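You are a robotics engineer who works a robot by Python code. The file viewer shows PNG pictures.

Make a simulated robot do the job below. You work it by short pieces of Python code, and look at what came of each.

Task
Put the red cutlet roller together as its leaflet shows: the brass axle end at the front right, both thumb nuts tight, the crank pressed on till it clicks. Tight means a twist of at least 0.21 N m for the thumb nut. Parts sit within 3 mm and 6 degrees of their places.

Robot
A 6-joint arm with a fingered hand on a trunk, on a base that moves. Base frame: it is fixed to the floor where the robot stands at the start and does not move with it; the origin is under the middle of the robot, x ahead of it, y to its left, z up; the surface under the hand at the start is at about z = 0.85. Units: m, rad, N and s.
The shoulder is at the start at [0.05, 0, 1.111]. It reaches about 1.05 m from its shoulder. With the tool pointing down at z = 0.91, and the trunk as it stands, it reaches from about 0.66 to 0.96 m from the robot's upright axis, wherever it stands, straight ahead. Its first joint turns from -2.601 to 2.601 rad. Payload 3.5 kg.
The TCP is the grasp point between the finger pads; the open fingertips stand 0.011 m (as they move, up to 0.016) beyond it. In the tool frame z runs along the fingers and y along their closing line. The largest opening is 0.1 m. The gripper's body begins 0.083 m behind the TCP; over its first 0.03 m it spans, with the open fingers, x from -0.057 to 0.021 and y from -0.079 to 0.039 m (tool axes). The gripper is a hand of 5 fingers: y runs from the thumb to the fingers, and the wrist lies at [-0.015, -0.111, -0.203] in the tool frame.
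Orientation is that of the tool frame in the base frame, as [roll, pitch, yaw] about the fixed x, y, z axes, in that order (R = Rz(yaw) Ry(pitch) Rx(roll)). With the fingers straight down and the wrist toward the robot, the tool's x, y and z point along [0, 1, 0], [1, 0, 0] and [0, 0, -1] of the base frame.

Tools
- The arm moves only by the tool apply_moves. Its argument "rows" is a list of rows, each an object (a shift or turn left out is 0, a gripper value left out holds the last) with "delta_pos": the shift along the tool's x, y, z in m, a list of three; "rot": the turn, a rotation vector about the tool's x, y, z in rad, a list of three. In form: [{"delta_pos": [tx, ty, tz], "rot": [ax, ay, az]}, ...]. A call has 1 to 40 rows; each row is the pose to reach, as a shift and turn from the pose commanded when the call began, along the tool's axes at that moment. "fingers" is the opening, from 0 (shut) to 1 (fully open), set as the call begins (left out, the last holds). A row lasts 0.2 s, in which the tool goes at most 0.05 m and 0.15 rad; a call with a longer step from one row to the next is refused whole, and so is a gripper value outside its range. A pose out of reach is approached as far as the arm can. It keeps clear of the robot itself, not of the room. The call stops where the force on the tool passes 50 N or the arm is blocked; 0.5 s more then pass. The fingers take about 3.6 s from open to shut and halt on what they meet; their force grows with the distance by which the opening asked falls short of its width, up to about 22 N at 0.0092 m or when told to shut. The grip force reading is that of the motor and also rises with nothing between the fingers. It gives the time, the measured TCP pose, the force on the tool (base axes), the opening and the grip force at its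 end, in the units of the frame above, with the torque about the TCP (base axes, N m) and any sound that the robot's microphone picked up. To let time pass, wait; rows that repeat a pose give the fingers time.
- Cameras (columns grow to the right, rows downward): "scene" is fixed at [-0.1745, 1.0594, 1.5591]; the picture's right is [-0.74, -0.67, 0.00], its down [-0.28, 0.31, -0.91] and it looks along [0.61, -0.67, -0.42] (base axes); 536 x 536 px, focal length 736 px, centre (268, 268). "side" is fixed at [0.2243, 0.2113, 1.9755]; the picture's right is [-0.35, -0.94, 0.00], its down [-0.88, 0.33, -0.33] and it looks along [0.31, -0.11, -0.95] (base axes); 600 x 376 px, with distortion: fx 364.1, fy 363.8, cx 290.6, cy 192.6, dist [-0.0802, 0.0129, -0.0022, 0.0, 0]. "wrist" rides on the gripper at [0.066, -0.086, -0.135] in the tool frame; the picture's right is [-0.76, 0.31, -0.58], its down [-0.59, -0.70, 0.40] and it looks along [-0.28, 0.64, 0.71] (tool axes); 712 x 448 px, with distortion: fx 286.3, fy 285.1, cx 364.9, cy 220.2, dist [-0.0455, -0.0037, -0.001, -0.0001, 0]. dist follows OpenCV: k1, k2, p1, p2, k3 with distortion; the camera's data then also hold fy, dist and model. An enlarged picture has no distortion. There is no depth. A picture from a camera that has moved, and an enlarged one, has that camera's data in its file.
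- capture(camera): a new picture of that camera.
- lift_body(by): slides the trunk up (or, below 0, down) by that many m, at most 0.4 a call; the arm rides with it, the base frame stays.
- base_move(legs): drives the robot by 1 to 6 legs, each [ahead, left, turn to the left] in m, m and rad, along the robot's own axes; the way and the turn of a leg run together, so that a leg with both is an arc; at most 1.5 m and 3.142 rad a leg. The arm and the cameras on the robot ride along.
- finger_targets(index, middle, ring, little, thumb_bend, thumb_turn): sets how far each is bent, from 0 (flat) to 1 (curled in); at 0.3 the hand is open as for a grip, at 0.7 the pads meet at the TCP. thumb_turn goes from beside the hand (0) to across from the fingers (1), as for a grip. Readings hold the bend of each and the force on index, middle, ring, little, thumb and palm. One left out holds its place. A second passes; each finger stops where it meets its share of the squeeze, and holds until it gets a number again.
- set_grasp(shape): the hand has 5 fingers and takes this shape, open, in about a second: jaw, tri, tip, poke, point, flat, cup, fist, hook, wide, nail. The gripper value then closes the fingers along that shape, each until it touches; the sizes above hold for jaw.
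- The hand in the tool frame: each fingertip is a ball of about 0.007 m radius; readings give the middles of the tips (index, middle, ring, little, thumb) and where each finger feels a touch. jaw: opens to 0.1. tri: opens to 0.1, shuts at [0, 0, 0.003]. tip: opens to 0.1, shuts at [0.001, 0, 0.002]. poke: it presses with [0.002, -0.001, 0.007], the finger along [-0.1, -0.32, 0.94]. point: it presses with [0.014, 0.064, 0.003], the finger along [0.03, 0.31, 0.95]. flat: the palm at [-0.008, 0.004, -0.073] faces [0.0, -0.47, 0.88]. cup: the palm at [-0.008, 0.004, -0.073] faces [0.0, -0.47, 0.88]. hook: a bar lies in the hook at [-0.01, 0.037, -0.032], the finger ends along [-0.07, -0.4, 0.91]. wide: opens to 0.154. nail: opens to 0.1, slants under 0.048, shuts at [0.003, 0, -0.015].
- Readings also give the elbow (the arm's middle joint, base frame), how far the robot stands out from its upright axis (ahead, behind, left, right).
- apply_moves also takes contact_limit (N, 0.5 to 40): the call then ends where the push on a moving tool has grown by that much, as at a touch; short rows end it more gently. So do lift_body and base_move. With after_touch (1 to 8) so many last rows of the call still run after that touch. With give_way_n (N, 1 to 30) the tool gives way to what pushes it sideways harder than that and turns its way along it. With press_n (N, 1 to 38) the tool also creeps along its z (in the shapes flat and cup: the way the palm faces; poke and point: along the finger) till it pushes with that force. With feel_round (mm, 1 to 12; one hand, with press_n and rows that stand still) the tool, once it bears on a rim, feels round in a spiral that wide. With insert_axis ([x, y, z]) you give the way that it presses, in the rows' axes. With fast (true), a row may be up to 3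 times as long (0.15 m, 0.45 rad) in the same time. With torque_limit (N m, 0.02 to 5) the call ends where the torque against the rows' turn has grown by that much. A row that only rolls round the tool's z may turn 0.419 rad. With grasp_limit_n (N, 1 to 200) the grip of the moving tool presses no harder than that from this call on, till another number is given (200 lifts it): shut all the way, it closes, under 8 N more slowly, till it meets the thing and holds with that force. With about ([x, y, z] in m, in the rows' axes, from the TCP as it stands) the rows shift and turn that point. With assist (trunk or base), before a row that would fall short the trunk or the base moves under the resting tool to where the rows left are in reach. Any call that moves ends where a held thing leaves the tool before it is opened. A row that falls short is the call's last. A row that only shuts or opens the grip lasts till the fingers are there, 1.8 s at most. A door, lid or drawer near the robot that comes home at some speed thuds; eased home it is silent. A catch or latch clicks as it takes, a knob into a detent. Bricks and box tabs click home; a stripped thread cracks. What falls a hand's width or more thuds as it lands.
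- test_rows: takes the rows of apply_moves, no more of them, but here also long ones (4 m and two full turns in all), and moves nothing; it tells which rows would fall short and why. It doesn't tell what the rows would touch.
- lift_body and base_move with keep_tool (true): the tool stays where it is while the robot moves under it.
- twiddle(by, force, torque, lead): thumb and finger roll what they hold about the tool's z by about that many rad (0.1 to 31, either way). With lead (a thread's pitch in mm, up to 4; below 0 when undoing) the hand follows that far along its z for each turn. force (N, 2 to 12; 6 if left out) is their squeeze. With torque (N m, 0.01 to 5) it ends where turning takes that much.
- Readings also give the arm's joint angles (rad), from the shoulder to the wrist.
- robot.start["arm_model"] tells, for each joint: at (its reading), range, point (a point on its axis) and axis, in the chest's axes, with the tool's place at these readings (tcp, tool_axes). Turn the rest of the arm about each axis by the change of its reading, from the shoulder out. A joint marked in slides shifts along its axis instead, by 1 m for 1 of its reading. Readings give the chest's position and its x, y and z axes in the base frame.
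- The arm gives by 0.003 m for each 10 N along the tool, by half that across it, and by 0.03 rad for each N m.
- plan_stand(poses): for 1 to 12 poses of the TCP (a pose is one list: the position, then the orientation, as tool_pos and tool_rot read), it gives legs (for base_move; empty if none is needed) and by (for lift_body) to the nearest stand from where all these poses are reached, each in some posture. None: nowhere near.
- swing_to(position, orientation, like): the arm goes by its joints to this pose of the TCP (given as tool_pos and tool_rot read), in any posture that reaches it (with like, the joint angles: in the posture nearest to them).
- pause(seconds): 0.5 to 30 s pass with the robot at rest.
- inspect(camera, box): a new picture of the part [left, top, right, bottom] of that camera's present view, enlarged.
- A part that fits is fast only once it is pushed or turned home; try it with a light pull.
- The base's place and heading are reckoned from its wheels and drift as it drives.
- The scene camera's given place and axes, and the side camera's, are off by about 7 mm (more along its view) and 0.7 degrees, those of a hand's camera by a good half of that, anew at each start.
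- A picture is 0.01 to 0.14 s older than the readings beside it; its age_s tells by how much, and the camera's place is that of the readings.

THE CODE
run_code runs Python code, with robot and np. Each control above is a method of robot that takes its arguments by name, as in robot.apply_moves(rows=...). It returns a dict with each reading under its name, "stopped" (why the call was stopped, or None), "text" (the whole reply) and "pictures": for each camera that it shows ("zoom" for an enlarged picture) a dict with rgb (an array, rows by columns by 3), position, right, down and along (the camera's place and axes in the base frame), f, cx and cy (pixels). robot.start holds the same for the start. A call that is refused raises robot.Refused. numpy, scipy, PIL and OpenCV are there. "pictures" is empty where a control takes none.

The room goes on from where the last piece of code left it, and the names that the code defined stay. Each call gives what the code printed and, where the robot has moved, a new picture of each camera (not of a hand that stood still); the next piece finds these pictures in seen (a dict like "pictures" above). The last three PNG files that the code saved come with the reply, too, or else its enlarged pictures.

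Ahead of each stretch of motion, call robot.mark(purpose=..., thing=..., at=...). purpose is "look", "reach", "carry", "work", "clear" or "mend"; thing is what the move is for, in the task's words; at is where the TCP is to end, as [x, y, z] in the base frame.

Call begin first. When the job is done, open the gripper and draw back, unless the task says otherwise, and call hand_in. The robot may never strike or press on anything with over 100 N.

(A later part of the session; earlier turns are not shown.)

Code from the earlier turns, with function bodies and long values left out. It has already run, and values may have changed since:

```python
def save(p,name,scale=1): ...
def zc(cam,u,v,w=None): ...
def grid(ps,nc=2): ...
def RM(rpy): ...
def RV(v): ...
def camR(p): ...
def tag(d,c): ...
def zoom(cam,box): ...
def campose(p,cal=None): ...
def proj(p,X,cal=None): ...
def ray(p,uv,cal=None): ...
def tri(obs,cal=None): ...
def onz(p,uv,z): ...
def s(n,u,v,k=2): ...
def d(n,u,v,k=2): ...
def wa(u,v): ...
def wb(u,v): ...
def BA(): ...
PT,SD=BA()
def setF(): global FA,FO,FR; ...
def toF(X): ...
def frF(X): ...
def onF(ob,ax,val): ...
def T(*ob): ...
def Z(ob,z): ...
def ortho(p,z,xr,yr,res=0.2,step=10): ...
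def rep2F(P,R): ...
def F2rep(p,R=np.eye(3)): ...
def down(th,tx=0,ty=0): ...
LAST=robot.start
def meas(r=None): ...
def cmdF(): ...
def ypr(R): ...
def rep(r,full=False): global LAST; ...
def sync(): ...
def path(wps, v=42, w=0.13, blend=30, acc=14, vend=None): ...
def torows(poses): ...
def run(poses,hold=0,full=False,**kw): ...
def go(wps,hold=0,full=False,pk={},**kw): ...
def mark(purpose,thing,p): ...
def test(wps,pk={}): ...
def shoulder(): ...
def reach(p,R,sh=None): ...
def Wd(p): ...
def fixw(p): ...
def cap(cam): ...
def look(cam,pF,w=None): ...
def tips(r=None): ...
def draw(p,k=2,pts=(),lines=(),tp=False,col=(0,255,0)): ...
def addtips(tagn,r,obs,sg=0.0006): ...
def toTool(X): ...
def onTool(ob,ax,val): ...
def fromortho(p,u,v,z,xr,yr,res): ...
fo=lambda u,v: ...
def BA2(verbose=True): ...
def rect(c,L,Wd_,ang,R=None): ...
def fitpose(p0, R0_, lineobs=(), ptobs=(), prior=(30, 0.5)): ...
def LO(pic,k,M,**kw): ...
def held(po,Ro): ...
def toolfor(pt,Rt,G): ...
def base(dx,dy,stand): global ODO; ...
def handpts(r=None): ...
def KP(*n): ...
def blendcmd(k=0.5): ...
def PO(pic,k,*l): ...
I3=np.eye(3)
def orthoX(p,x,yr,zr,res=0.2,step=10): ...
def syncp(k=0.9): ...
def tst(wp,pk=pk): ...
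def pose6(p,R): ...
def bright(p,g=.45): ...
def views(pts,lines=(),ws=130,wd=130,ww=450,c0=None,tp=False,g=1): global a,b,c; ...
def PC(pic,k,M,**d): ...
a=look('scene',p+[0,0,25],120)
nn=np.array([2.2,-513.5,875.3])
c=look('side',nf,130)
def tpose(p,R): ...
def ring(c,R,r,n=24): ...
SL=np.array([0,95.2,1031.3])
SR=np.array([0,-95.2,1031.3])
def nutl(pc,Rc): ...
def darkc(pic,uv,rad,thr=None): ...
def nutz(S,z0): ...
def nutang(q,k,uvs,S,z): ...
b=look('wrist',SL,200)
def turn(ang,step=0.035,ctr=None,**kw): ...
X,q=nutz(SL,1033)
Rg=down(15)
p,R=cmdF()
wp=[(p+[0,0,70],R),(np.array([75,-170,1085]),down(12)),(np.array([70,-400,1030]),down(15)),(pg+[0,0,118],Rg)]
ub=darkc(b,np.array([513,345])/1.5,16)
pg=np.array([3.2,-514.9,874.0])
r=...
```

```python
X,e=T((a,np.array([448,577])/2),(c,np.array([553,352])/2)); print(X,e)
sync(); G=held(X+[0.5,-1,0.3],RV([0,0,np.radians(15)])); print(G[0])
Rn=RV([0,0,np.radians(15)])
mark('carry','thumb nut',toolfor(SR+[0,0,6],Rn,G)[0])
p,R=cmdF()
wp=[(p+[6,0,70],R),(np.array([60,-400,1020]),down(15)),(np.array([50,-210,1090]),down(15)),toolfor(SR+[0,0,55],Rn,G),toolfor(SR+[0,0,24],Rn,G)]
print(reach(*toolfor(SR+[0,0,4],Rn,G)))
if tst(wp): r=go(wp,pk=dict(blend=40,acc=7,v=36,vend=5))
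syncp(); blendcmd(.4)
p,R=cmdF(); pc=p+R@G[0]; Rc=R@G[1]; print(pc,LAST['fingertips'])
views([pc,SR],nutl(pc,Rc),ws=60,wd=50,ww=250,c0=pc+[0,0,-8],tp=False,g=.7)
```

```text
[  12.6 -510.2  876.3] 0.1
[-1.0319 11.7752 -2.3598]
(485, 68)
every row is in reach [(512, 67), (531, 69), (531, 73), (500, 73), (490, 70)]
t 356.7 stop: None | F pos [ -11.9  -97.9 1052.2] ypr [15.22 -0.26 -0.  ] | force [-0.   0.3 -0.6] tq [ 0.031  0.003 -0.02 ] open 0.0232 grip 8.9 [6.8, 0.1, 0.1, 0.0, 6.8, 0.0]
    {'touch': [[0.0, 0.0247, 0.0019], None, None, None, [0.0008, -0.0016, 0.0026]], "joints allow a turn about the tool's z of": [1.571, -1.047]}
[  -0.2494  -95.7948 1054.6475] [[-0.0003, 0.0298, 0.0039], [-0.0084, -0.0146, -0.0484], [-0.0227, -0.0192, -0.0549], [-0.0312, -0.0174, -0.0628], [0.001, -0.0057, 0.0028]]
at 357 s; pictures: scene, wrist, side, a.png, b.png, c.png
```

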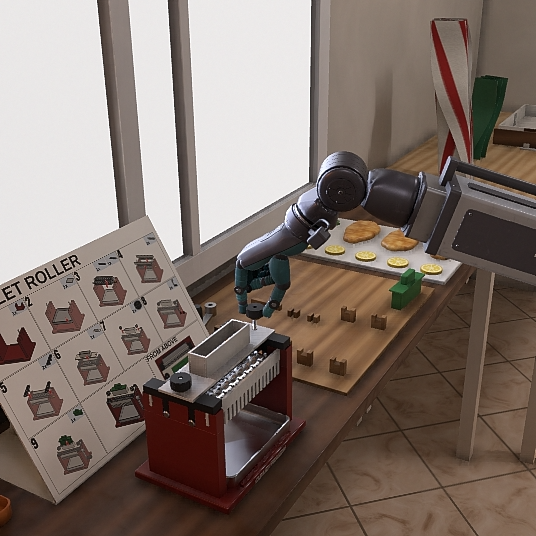

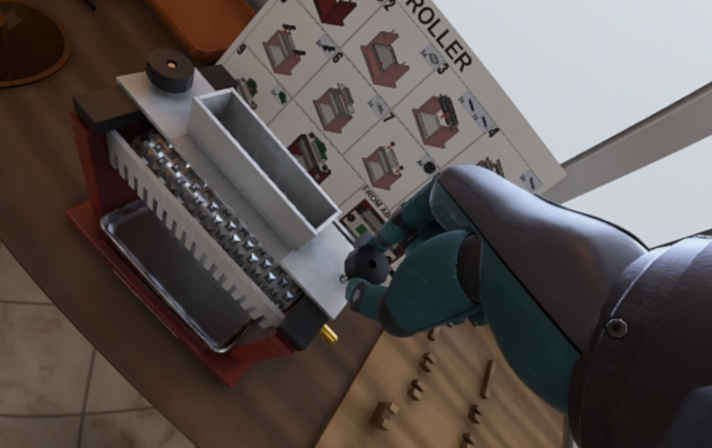

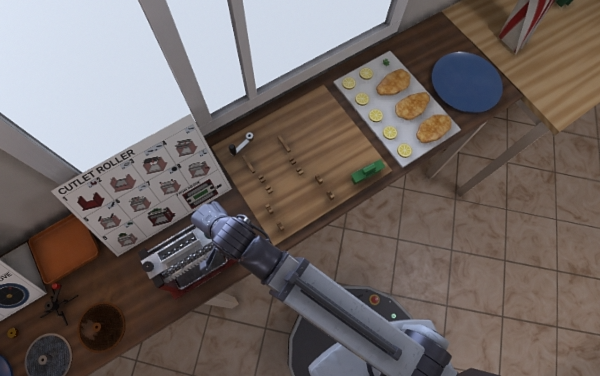

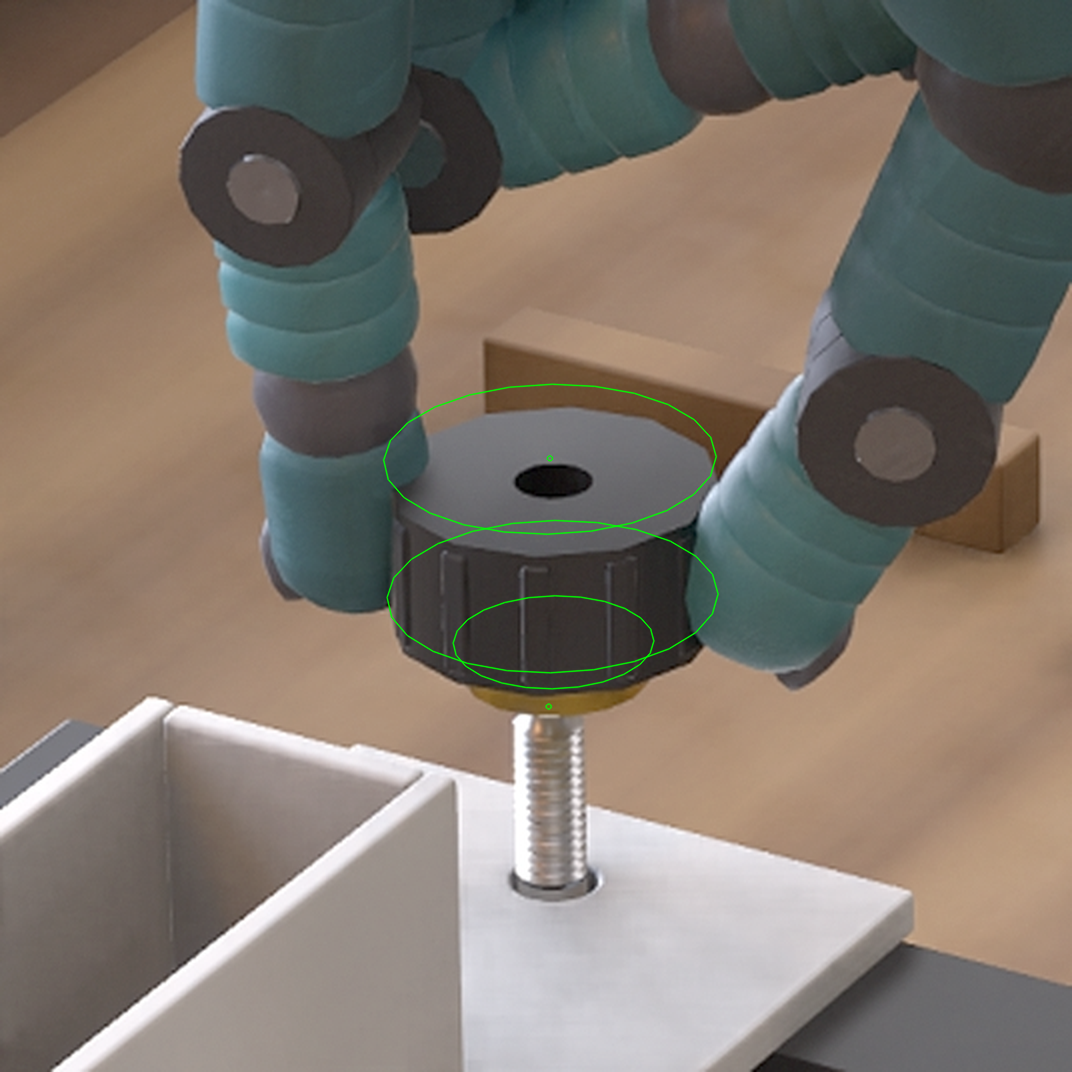

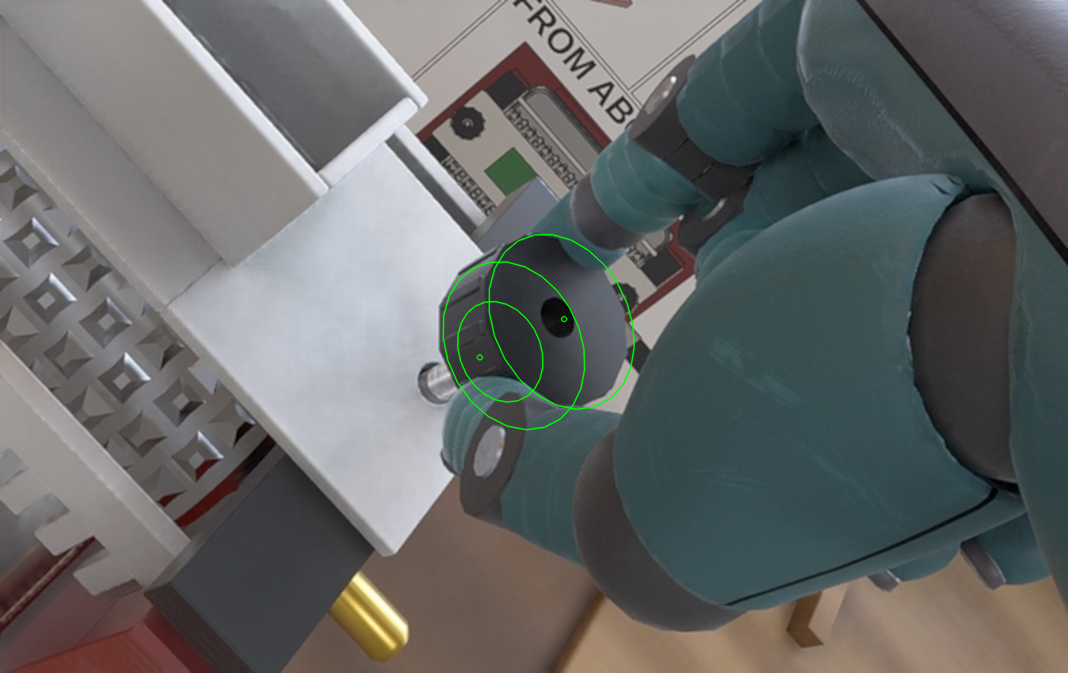

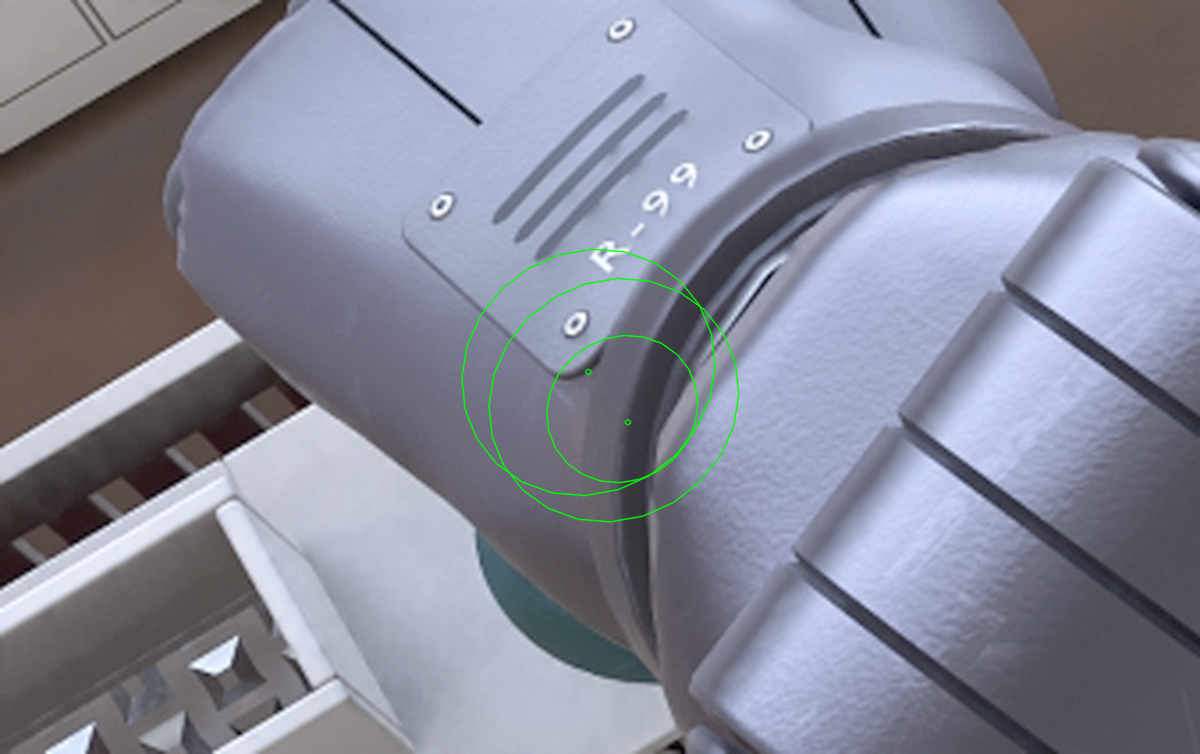

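```python
ua=darkc(a,np.array([553,481])/2,28); ub=darkc(b,np.array([558,317])/1.5,20); print(ua*2,ub*1.5)
X,e=T((a,ua),(b,ub)); print(X,e)
print(T((a,np.array([556,880])/2),(b,np.array([434,383])/1.5)), toF(onz(a,np.array([556,880])/2,1.0151))*1000)
print(T((a,np.array([912,891])/2),(b,np.array([388,558])/1.5)), toF(onz(a,np.array([912,891])/2,1.0151))*1000)
print(T((a,np.array([455,777])/2),(b,np.array([332,190])/1.5)),T((a,np.array([455,777])/2),(c,np.array([347,694])/2)))
print(proj(a,Wd(np.array([0,-95.2,1020])))*2, np.round(toF(PT['studR'])*1000,2),np.round(toF(PT['studL'])*1000,2))
save(draw(bright(a,.7),2,[X],nutl(X,I3)),'a.png'); save(draw(bright(b,.7),1.5,[X],nutl(X,I3)),'b.png')
```

```text
[553.3376 481.6239] [554.5577 319.1731]
[  -0.8  -95.  1053.1] 0.3
(array([   0.5,  -96. , 1014.4]), np.float64(0.5)) [  -0.7653  -94.5726 1015.1   ]
(array([ -27.9, -108.5, 1014.4]), np.float64(0.2)) [ -28.352  -107.4687 1015.1   ]
(array([ -12.6,  -57.3, 1046.6]), np.float64(1.6)) (array([ -15.3,  -55.4, 1047. ]), np.float64(0.1))
[551.0415 824.1474] [  -0.    -95.18 1031.2 ] [  -0.     95.18 1031.33]
at 357 s; pictures: a.png, b.png
```

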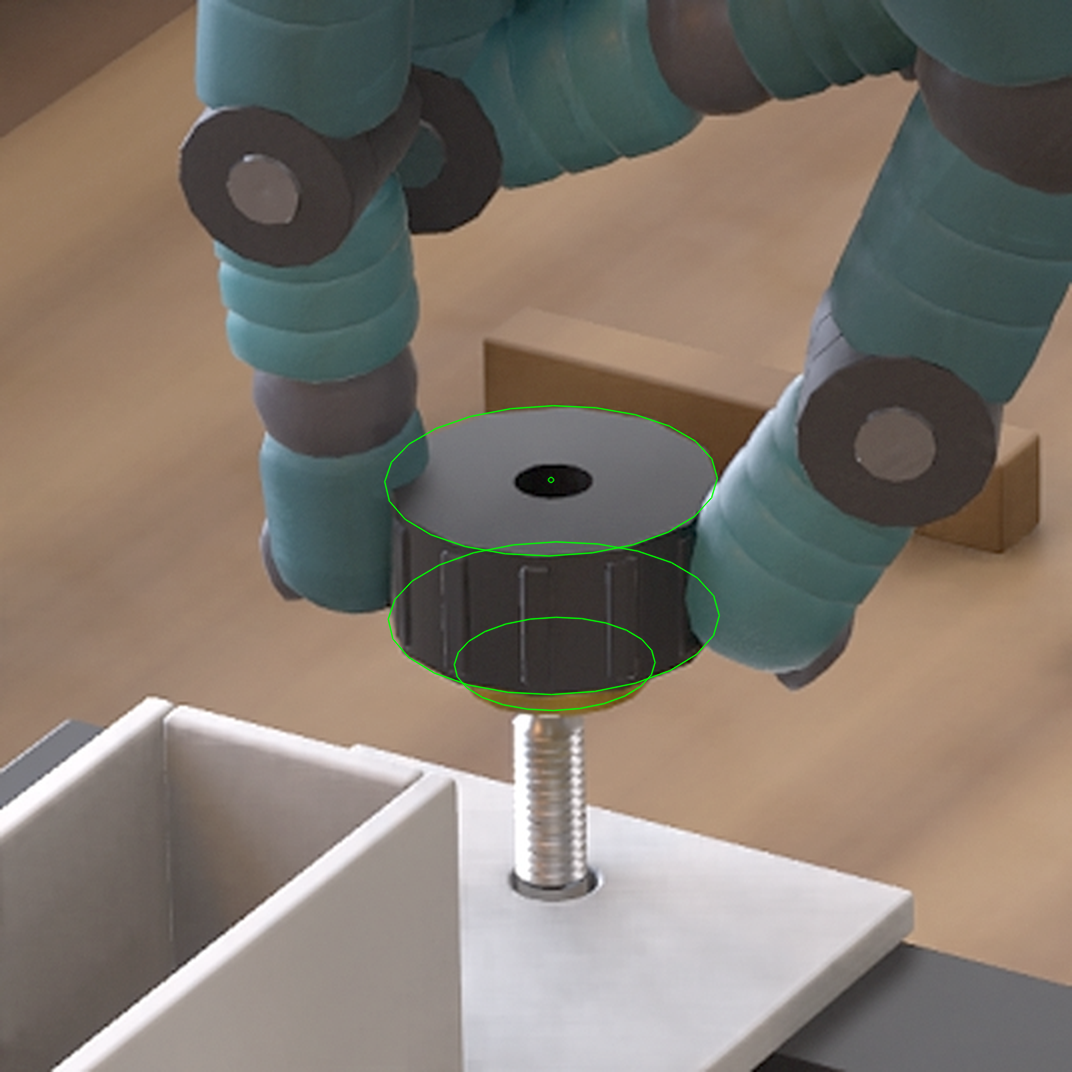

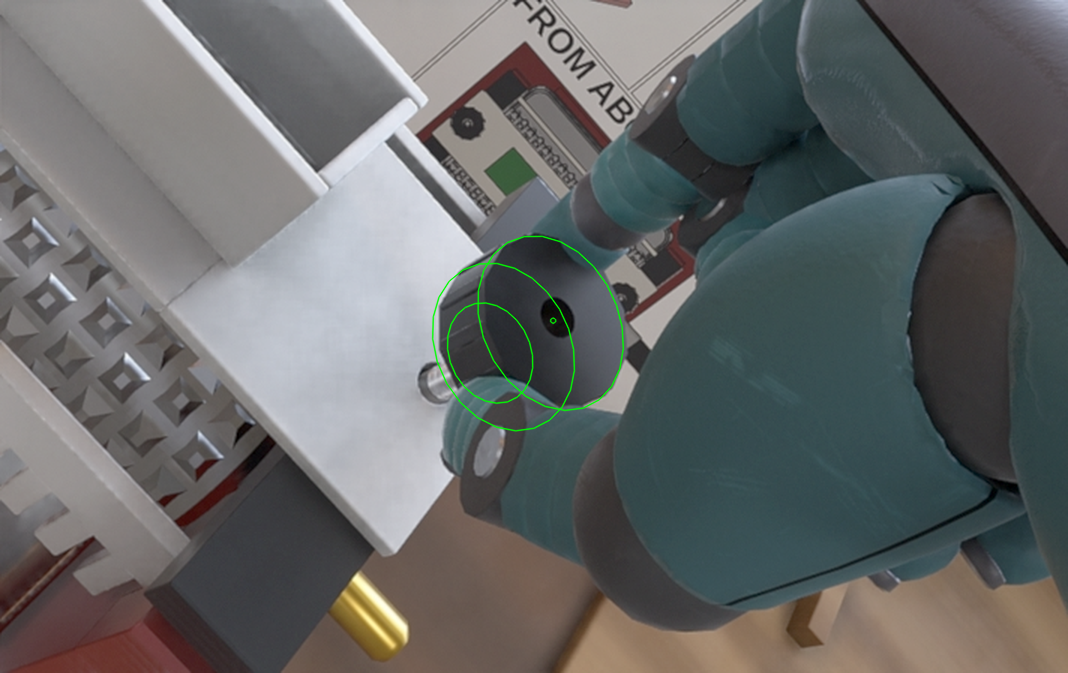

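```python
G=held(np.array([-1.1,-94.8,1053.3]),Rn)
poses=[toolfor([0.1,-95.2,z],Rn,G) for z in [1052,1050.5,1049,1047.5,1045.5,1043,1040.5,1038.5,1036.8]]
r=run(poses,contact_limit=2.5)
p,R=meas(); pc=p+R@G[0]; Rc=R@G[1]; print(pc)
views([pc,SR],nutl(pc,Rc)[:1],ws=60,wd=50,ww=250,c0=SR+[0,0,8],tp=False,g=.7)
```

```text
t 359.3 stop: stopped in row 9: the force on the tool changed by as much as was asked; the commanded pose now lies on the row's line, as far along as the tool got | F pos [ -11.   -98.3 1035. ] ypr [15.05 -0.03 -0.11] | force [ 1.3 -2.2  0.1] tq [-0.006  0.022 -0.07 ] open 0.0224 grip 9.2 [6.9, 0.1, 0.1, 0.0, 6.5, 0.1]
    {'touch': [[-0.0017, 0.025, 0.0024], None, None, None, [0.0002, -0.0015, 0.0026]], "joints allow a turn about the tool's z of": [1.745, -1.047], 'stopped in row 9': "the force on the tool changed by as much as was asked; the commanded pose now lies on the row's line, as far along as the tool got"}
[  -0.1678  -95.2808 1036.0194]
at 359 s; pictures: scene, wrist, side, a.png, b.png, c.png
```

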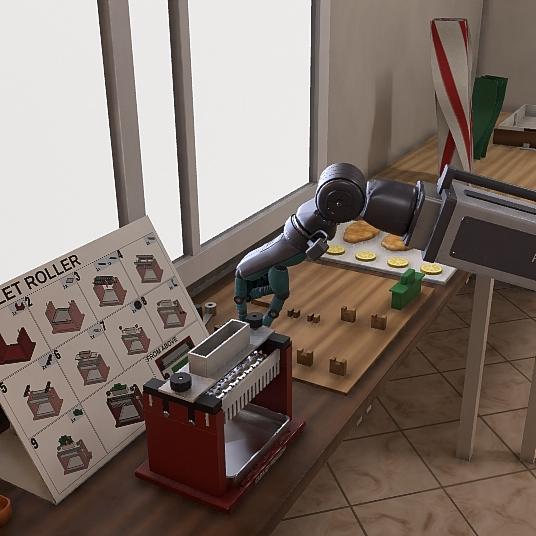

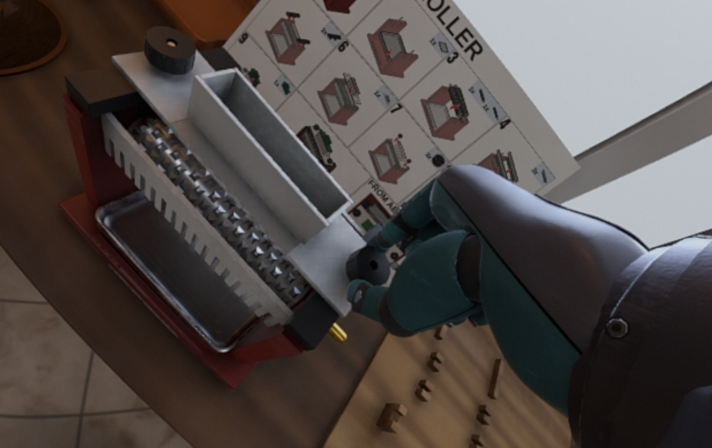

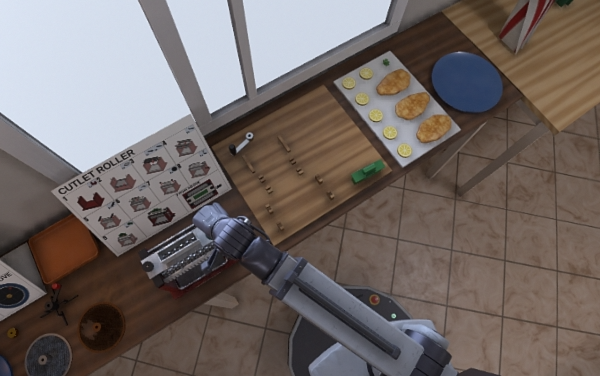

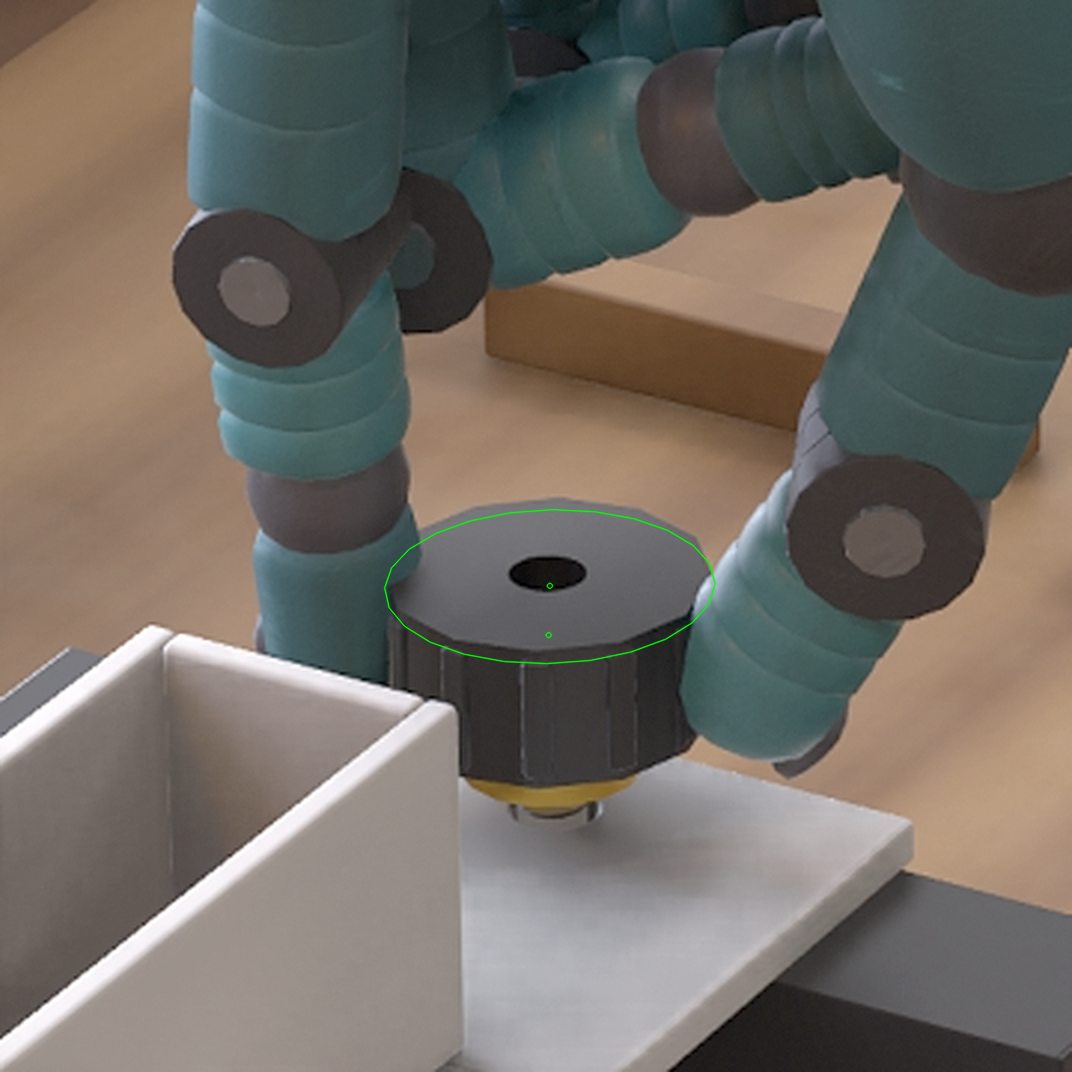

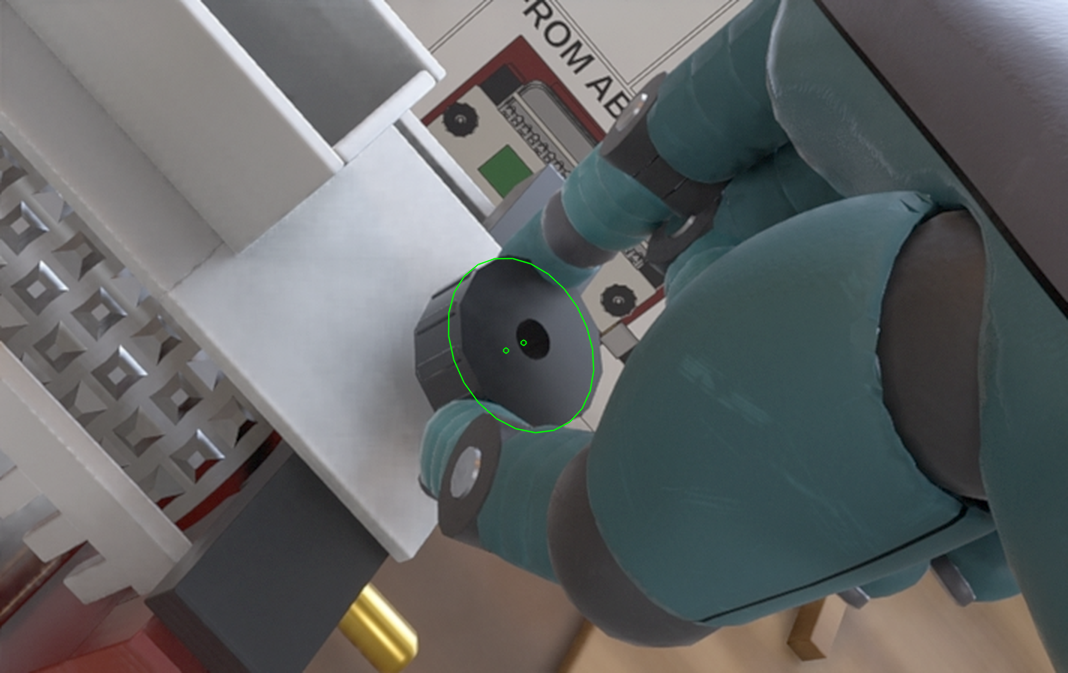

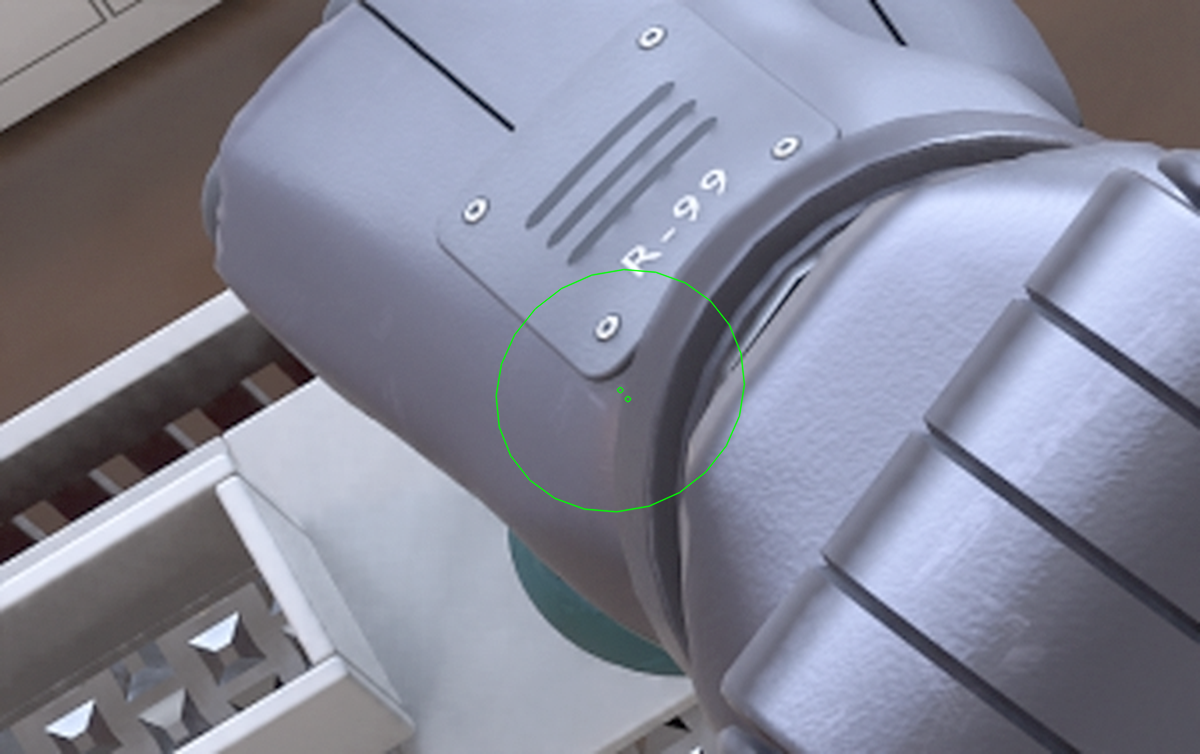

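```python
p,R=cmdF(); pt=np.array([0.6,-95.9,1035.3]); mark('work','thumb nut',pt-[0,0,4])
r=run([(p,R)],fingers=0.38); print(LAST['fingertips'])
if LAST['fingertips'][4][1]<-0.022:
    r=go([(pt,down(15))],pk=dict(acc=3,v=5,vend=2.5),contact_limit=4); print(LAST['fingertips'])
X,q=nutz(SR,1037)
b=look('wrist',SR,200); save(draw(bright(b,.7),1.5,[X],tp=True),'b.png')
```

```text
t 361.6 stop: None | F pos [ -10.6  -97.5 1035.8] ypr [15.22 -0.09 -0.  ] | force [1.1 0.8 0.2] tq [-0.029  0.006  0.01 ] open 0.0429 grip 0.1 [1.2, 0.0, 0.0, 0.0, 0.0, 0.1]
    {'mean force': [0.41, -0.13, 0.04], 'touch': [[0.0, 0.0249, 0.003], None, None, None, None], "joints allow a turn about the tool's z of": [1.745, -1.047]}
[[-0.0003, 0.031, 0.0036], [-0.0094, -0.012, -0.0331], [-0.0227, -0.0161, -0.0406], [-0.0332, -0.0167, -0.0487], [0.0001, -0.0269, 0.0032]]
t 362.9 stop: None | F pos [   1.2  -96.2 1034.5] ypr [15.22 -0.09 -0.06] | force [ 0.3  0.5 -0.4] tq [ 0.006 -0.022 -0.01 ] open 0.0369 grip 0.0 [0.0, 0.0, 0.1, 0.1, 0.1, 0.0]
    {"joints allow a turn about the tool's z of": [1.745, -1.047]}
[[0.0, 0.0255, 0.0033], [-0.0094, -0.012, -0.0331], [-0.0227, -0.0161, -0.0406], [-0.0332, -0.0167, -0.0487], [0.0001, -0.0269, 0.0032]]
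nut top [  -0.01  -95.2  1037.18]
at 363 s; pictures: scene, wrist, side, b.png
```

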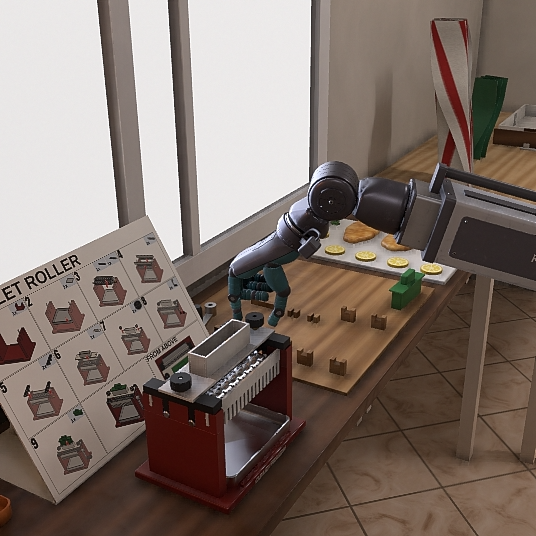

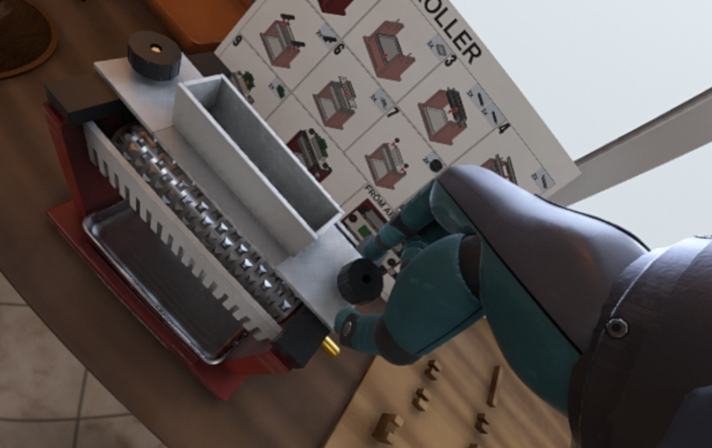

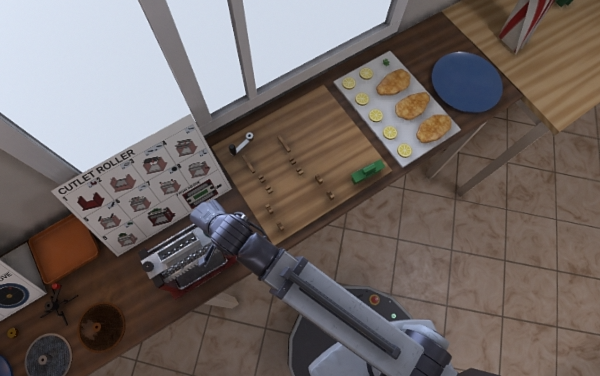

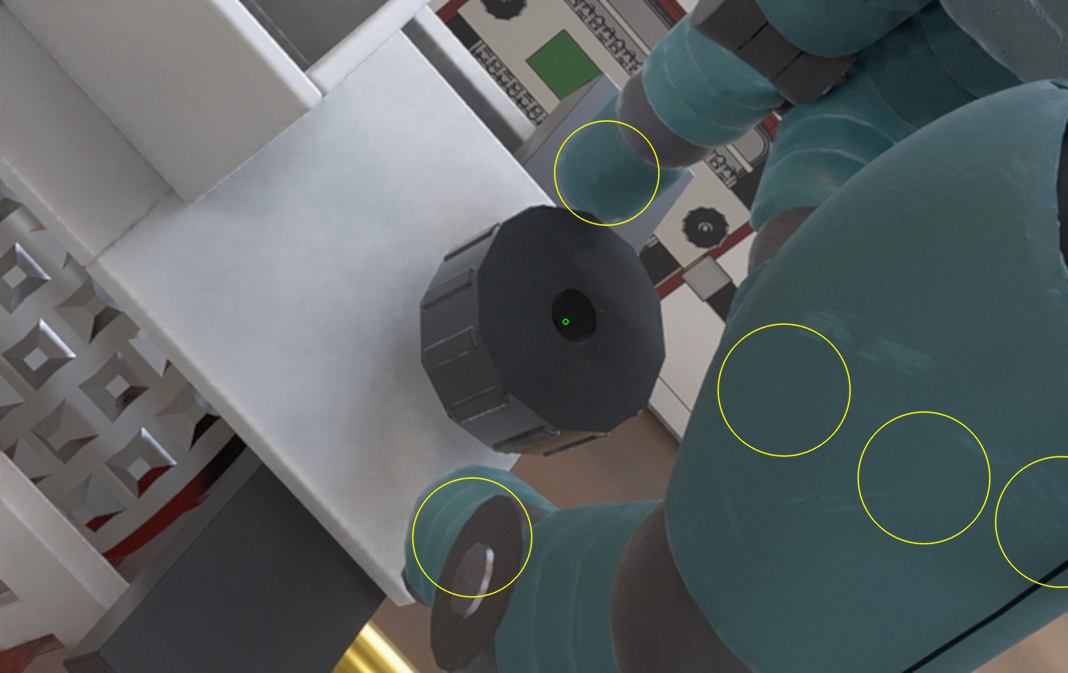

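```python
r=rep(robot.twiddle(by=20,force=5,torque=0.08,lead=1.0),True); sync()
X,q=nutz(SR,1033.5); save(draw(bright(q,.7),2,[X]),'a.png')
```

```text
t 434.3 stop: the twist at the wrist rose to the torque asked for | F pos [   1.8  -98.5 1032. ] ypr [15.79 -0.21 -0.46] | force [-0.4  0.5 -0.5] tq [ 0.04   0.042 -0.03 ] open 0.044 grip 0.1 [0.1, 0.1, 0.1, 0.1, 0.1, 0.0]
    {'fingers rolled': 19.809, 'strokes': 30}
time_s: 434.3
tool_pos: [0.5164, 0.3331, 1.032]
tool_rot: [3.138, 0.008, 2.061]
force: [-0.5, 0.4, -0.5]
wrist_torque: [0.03, 0.05, -0.03]
opening: 0.044
grasp_force: 0.1
shape: tip
bend: [0.52, 0.91, 0.94, 0.96, 0.52, 1.0]
finger forces: [0.1, 0.1, 0.1, 0.1, 0.1, 0.0]
fingertips: [[0.0007, 0.0294, 0.0039], [-0.0078, -0.012, -0.0321], [-0.0241, -0.0163, -0.0406], [-0.0332, -0.0167, -0.0487], [0.0, -0.0296, 0.0033]]
joint angles: [-0.599, 1.815, 0.0, 0.017, -0.075, -1.169, 0.112]
elbow: [0.3456, 0.2142, 1.2112]
trunk travel left (down, up): [-0.609, 0.101]
robot x, y, heading: [-0.025, -0.0043, -0.004]
stands out: [0.591, 0.326, 0.377, 0.31]
chest position: [-0.0269, -0.0027, 1.1152]
chest axes: [[1.0, -0.0024, 0.0009], [0.0024, 1.0, -0.0013], [-0.0009, 0.0013, 1.0]]
fingers rolled: 19.809
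strokes: 30
stopped: the twist at the wrist rose to the torque asked for
nut top [  -0.01  -95.2  1033.24]
at 434 s; pictures: scene, wrist, side, a.png
```

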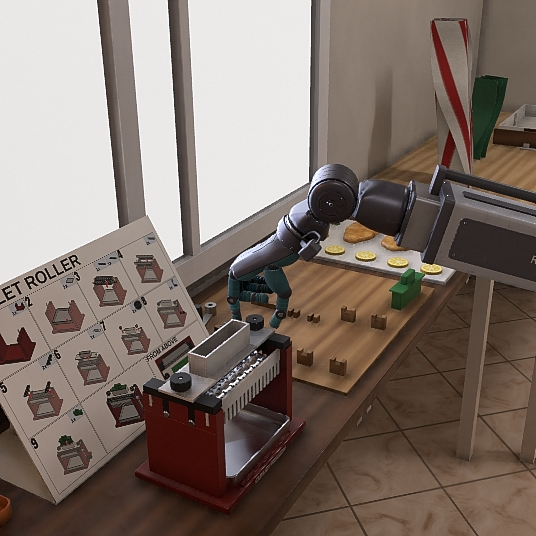

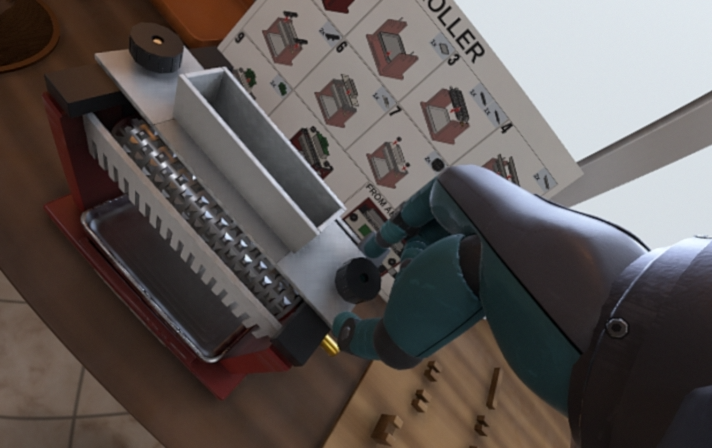

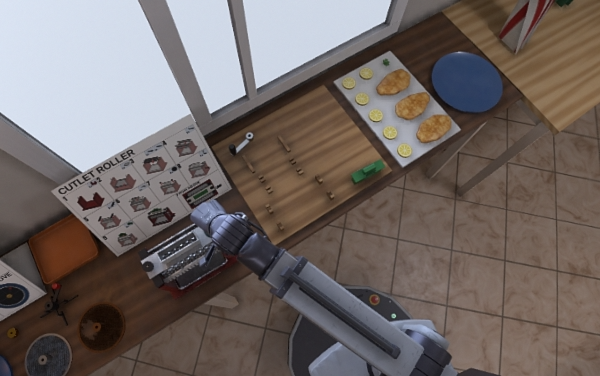

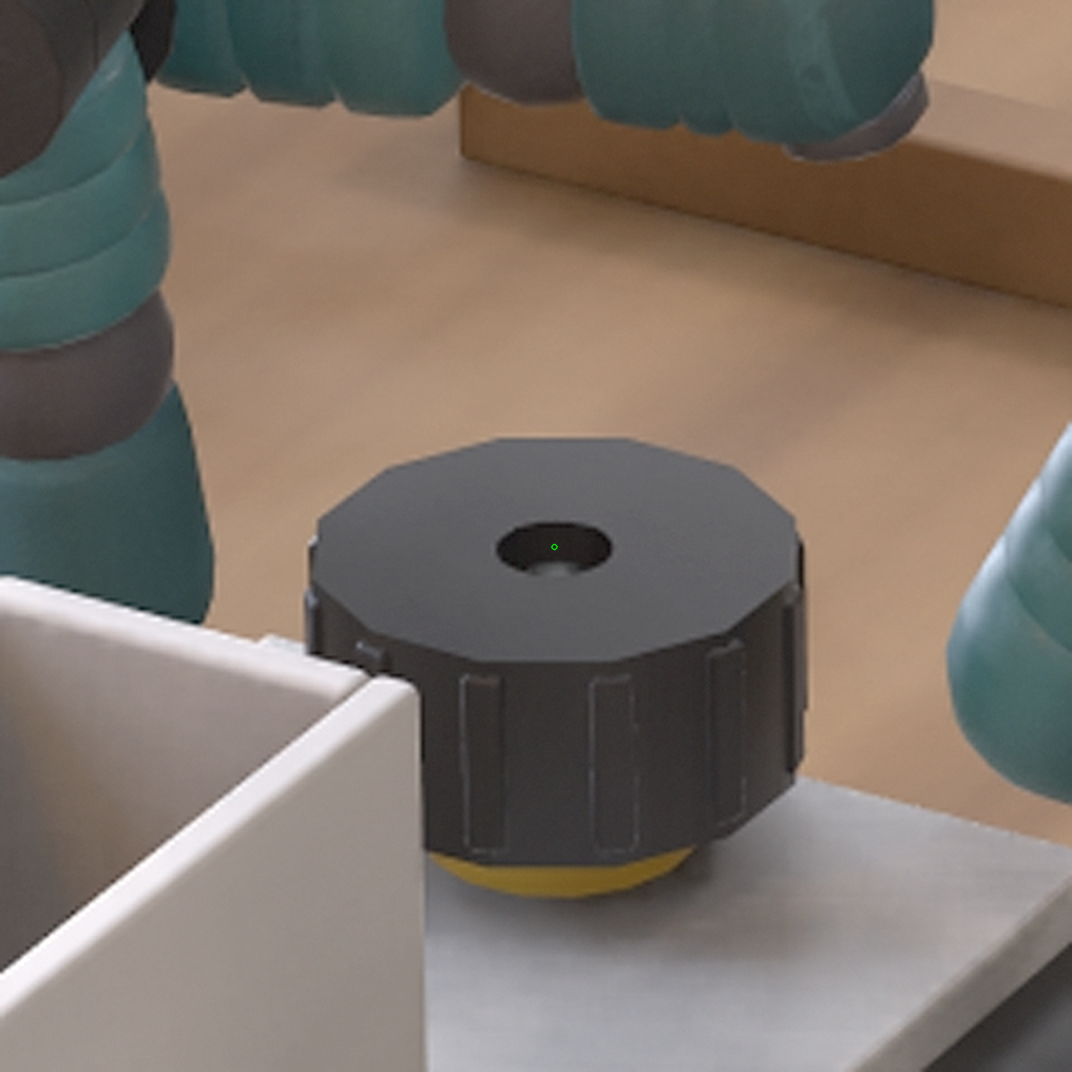

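```python
va=nutang(q,2,[(478,660),(610,661),(727,634),(368,629),(500,438),(627,438),(735,467),(387,469)],SR,1033.15)
th=min([va+15+30*k for k in range(-1,3)],key=lambda x:abs(x-20)); print(th)
pt=np.array([1.0,-96.3,1031.7]); mark('work','thumb nut',pt)
r=go([(pt,down(th))],pk=dict(acc=8,v=25,vend=5),fingers=0.37,grasp_limit_n=200)
r=run([(pt,down(th))],hold=2,fingers=0); print(LAST['fingertips'])
b=look('wrist',SR,200); save(draw(bright(b,.7),1.5,[X],tp=True),'b.png')
```

```text
[(np.float64(12.9), np.float64(13.9)), (np.float64(13.6), np.float64(14.0)), (np.float64(13.0), np.float64(14.4)), (np.float64(12.5), np.float64(14.0)), (np.float64(13.6), np.float64(14.0)), (np.float64(13.6), np.float64(14.0)), (np.float64(13.7), np.float64(14.1)), (np.float64(14.2), np.float64(13.9))]
vertex at 13.387754491206893
28.38775449120689
t 435.8 stop: None | F pos [   1.8  -94.7 1031.9] ypr [28.57 -0.21  0.46] | force [-0.6 -0.1  0.4] tq [-0.012 -0.008  0.01 ] open 0.0379 grip 0.1 [0.0, 0.0, 0.1, 0.0, 0.0, 0.1]
    {"joints allow a turn about the tool's z of": [1.92, -0.873]}
t 437.7 stop: None | F pos [   1.9  -94.6 1031.7] ypr [28.57 -0.21  0.46] | force [ 0.7 -0.1  1.4] tq [ 0.02  -0.004  0.01 ] open 0.0197 grip 22.2 [22.3, 0.0, 0.1, 0.0, 21.3, 0.0]
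    {'mean force': [0.23, 0.32, -0.08], 'touch': [[-0.0005, 0.0146, 0.0039], None, None, None, [0.0008, -0.0129, 0.0037]], "joints allow a turn about the tool's z of": [1.92, -0.873]}
[[0.0007, 0.0173, 0.0045], [-0.0076, -0.0157, -0.0424], [-0.0227, -0.0199, -0.0497], [-0.0315, -0.0183, -0.0602], [-0.0003, -0.0168, 0.0029]]
at 438 s; pictures: scene, wrist, side, b.png
```

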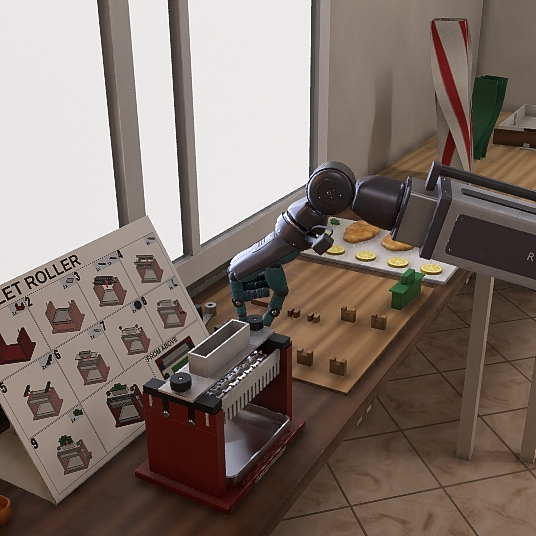

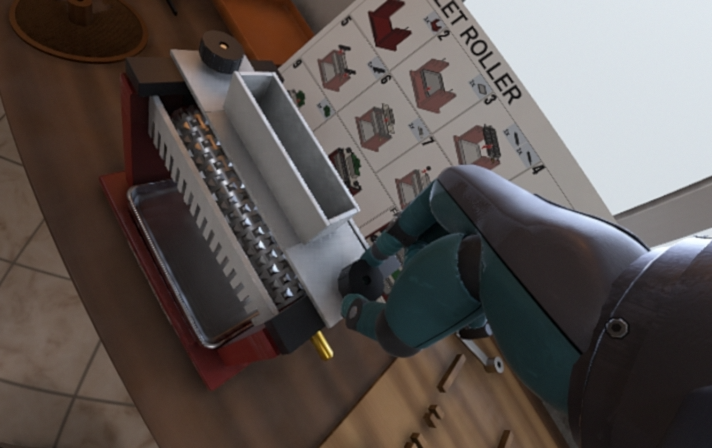

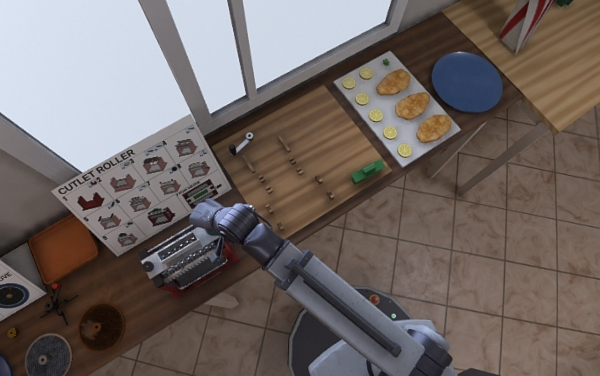

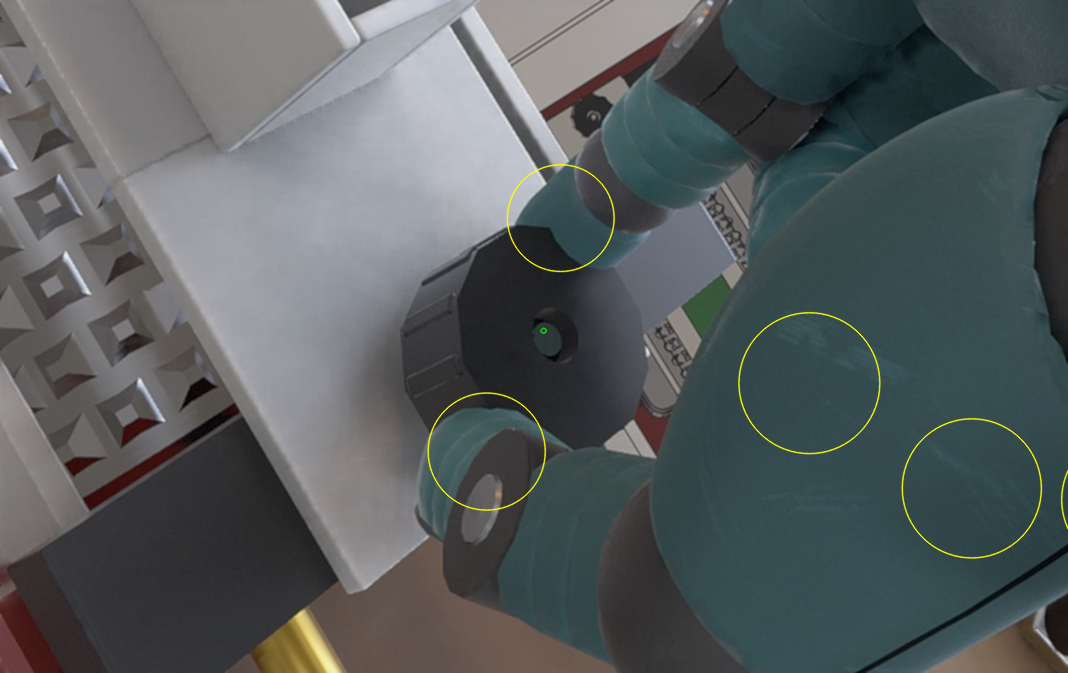

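```python
r=turn(0.77,torque_limit=0.30); print(LAST['fingertips'])
X,q=nutz(SR,1033.5); save(draw(bright(q,.7),2,[X]),'a.png')
```

```text
t 444.2 stop: stopped in row 21: the torque grew by the amount asked; the commanded pose is now the measured one | F pos [   2.1  -94.2 1031.6] ypr [-10.91  -0.03   0.34] | force [-0.1  1.4  1.2] tq [-0.02   0.004  0.26 ] open 0.0189 grip 21.4 [24.2, 0.0, 0.0, 0.0, 23.7, 0.0]
    {'touch': [[-0.001, 0.0142, 0.0035], None, None, None, [0.0005, -0.0134, 0.0021]], "joints allow a turn about the tool's z of": [1.222, -1.571], 'stopped in row 21': 'the torque grew by the amount asked; the commanded pose is now the measured one'}
[[0.0007, 0.0173, 0.0045], [-0.0082, -0.0157, -0.0492], [-0.0235, -0.0188, -0.055], [-0.0319, -0.0175, -0.0619], [-0.0009, -0.0172, 0.0036]]
nut top [  -0.04  -95.2  1033.22]
at 444 s; pictures: scene, wrist, side, a.png
```

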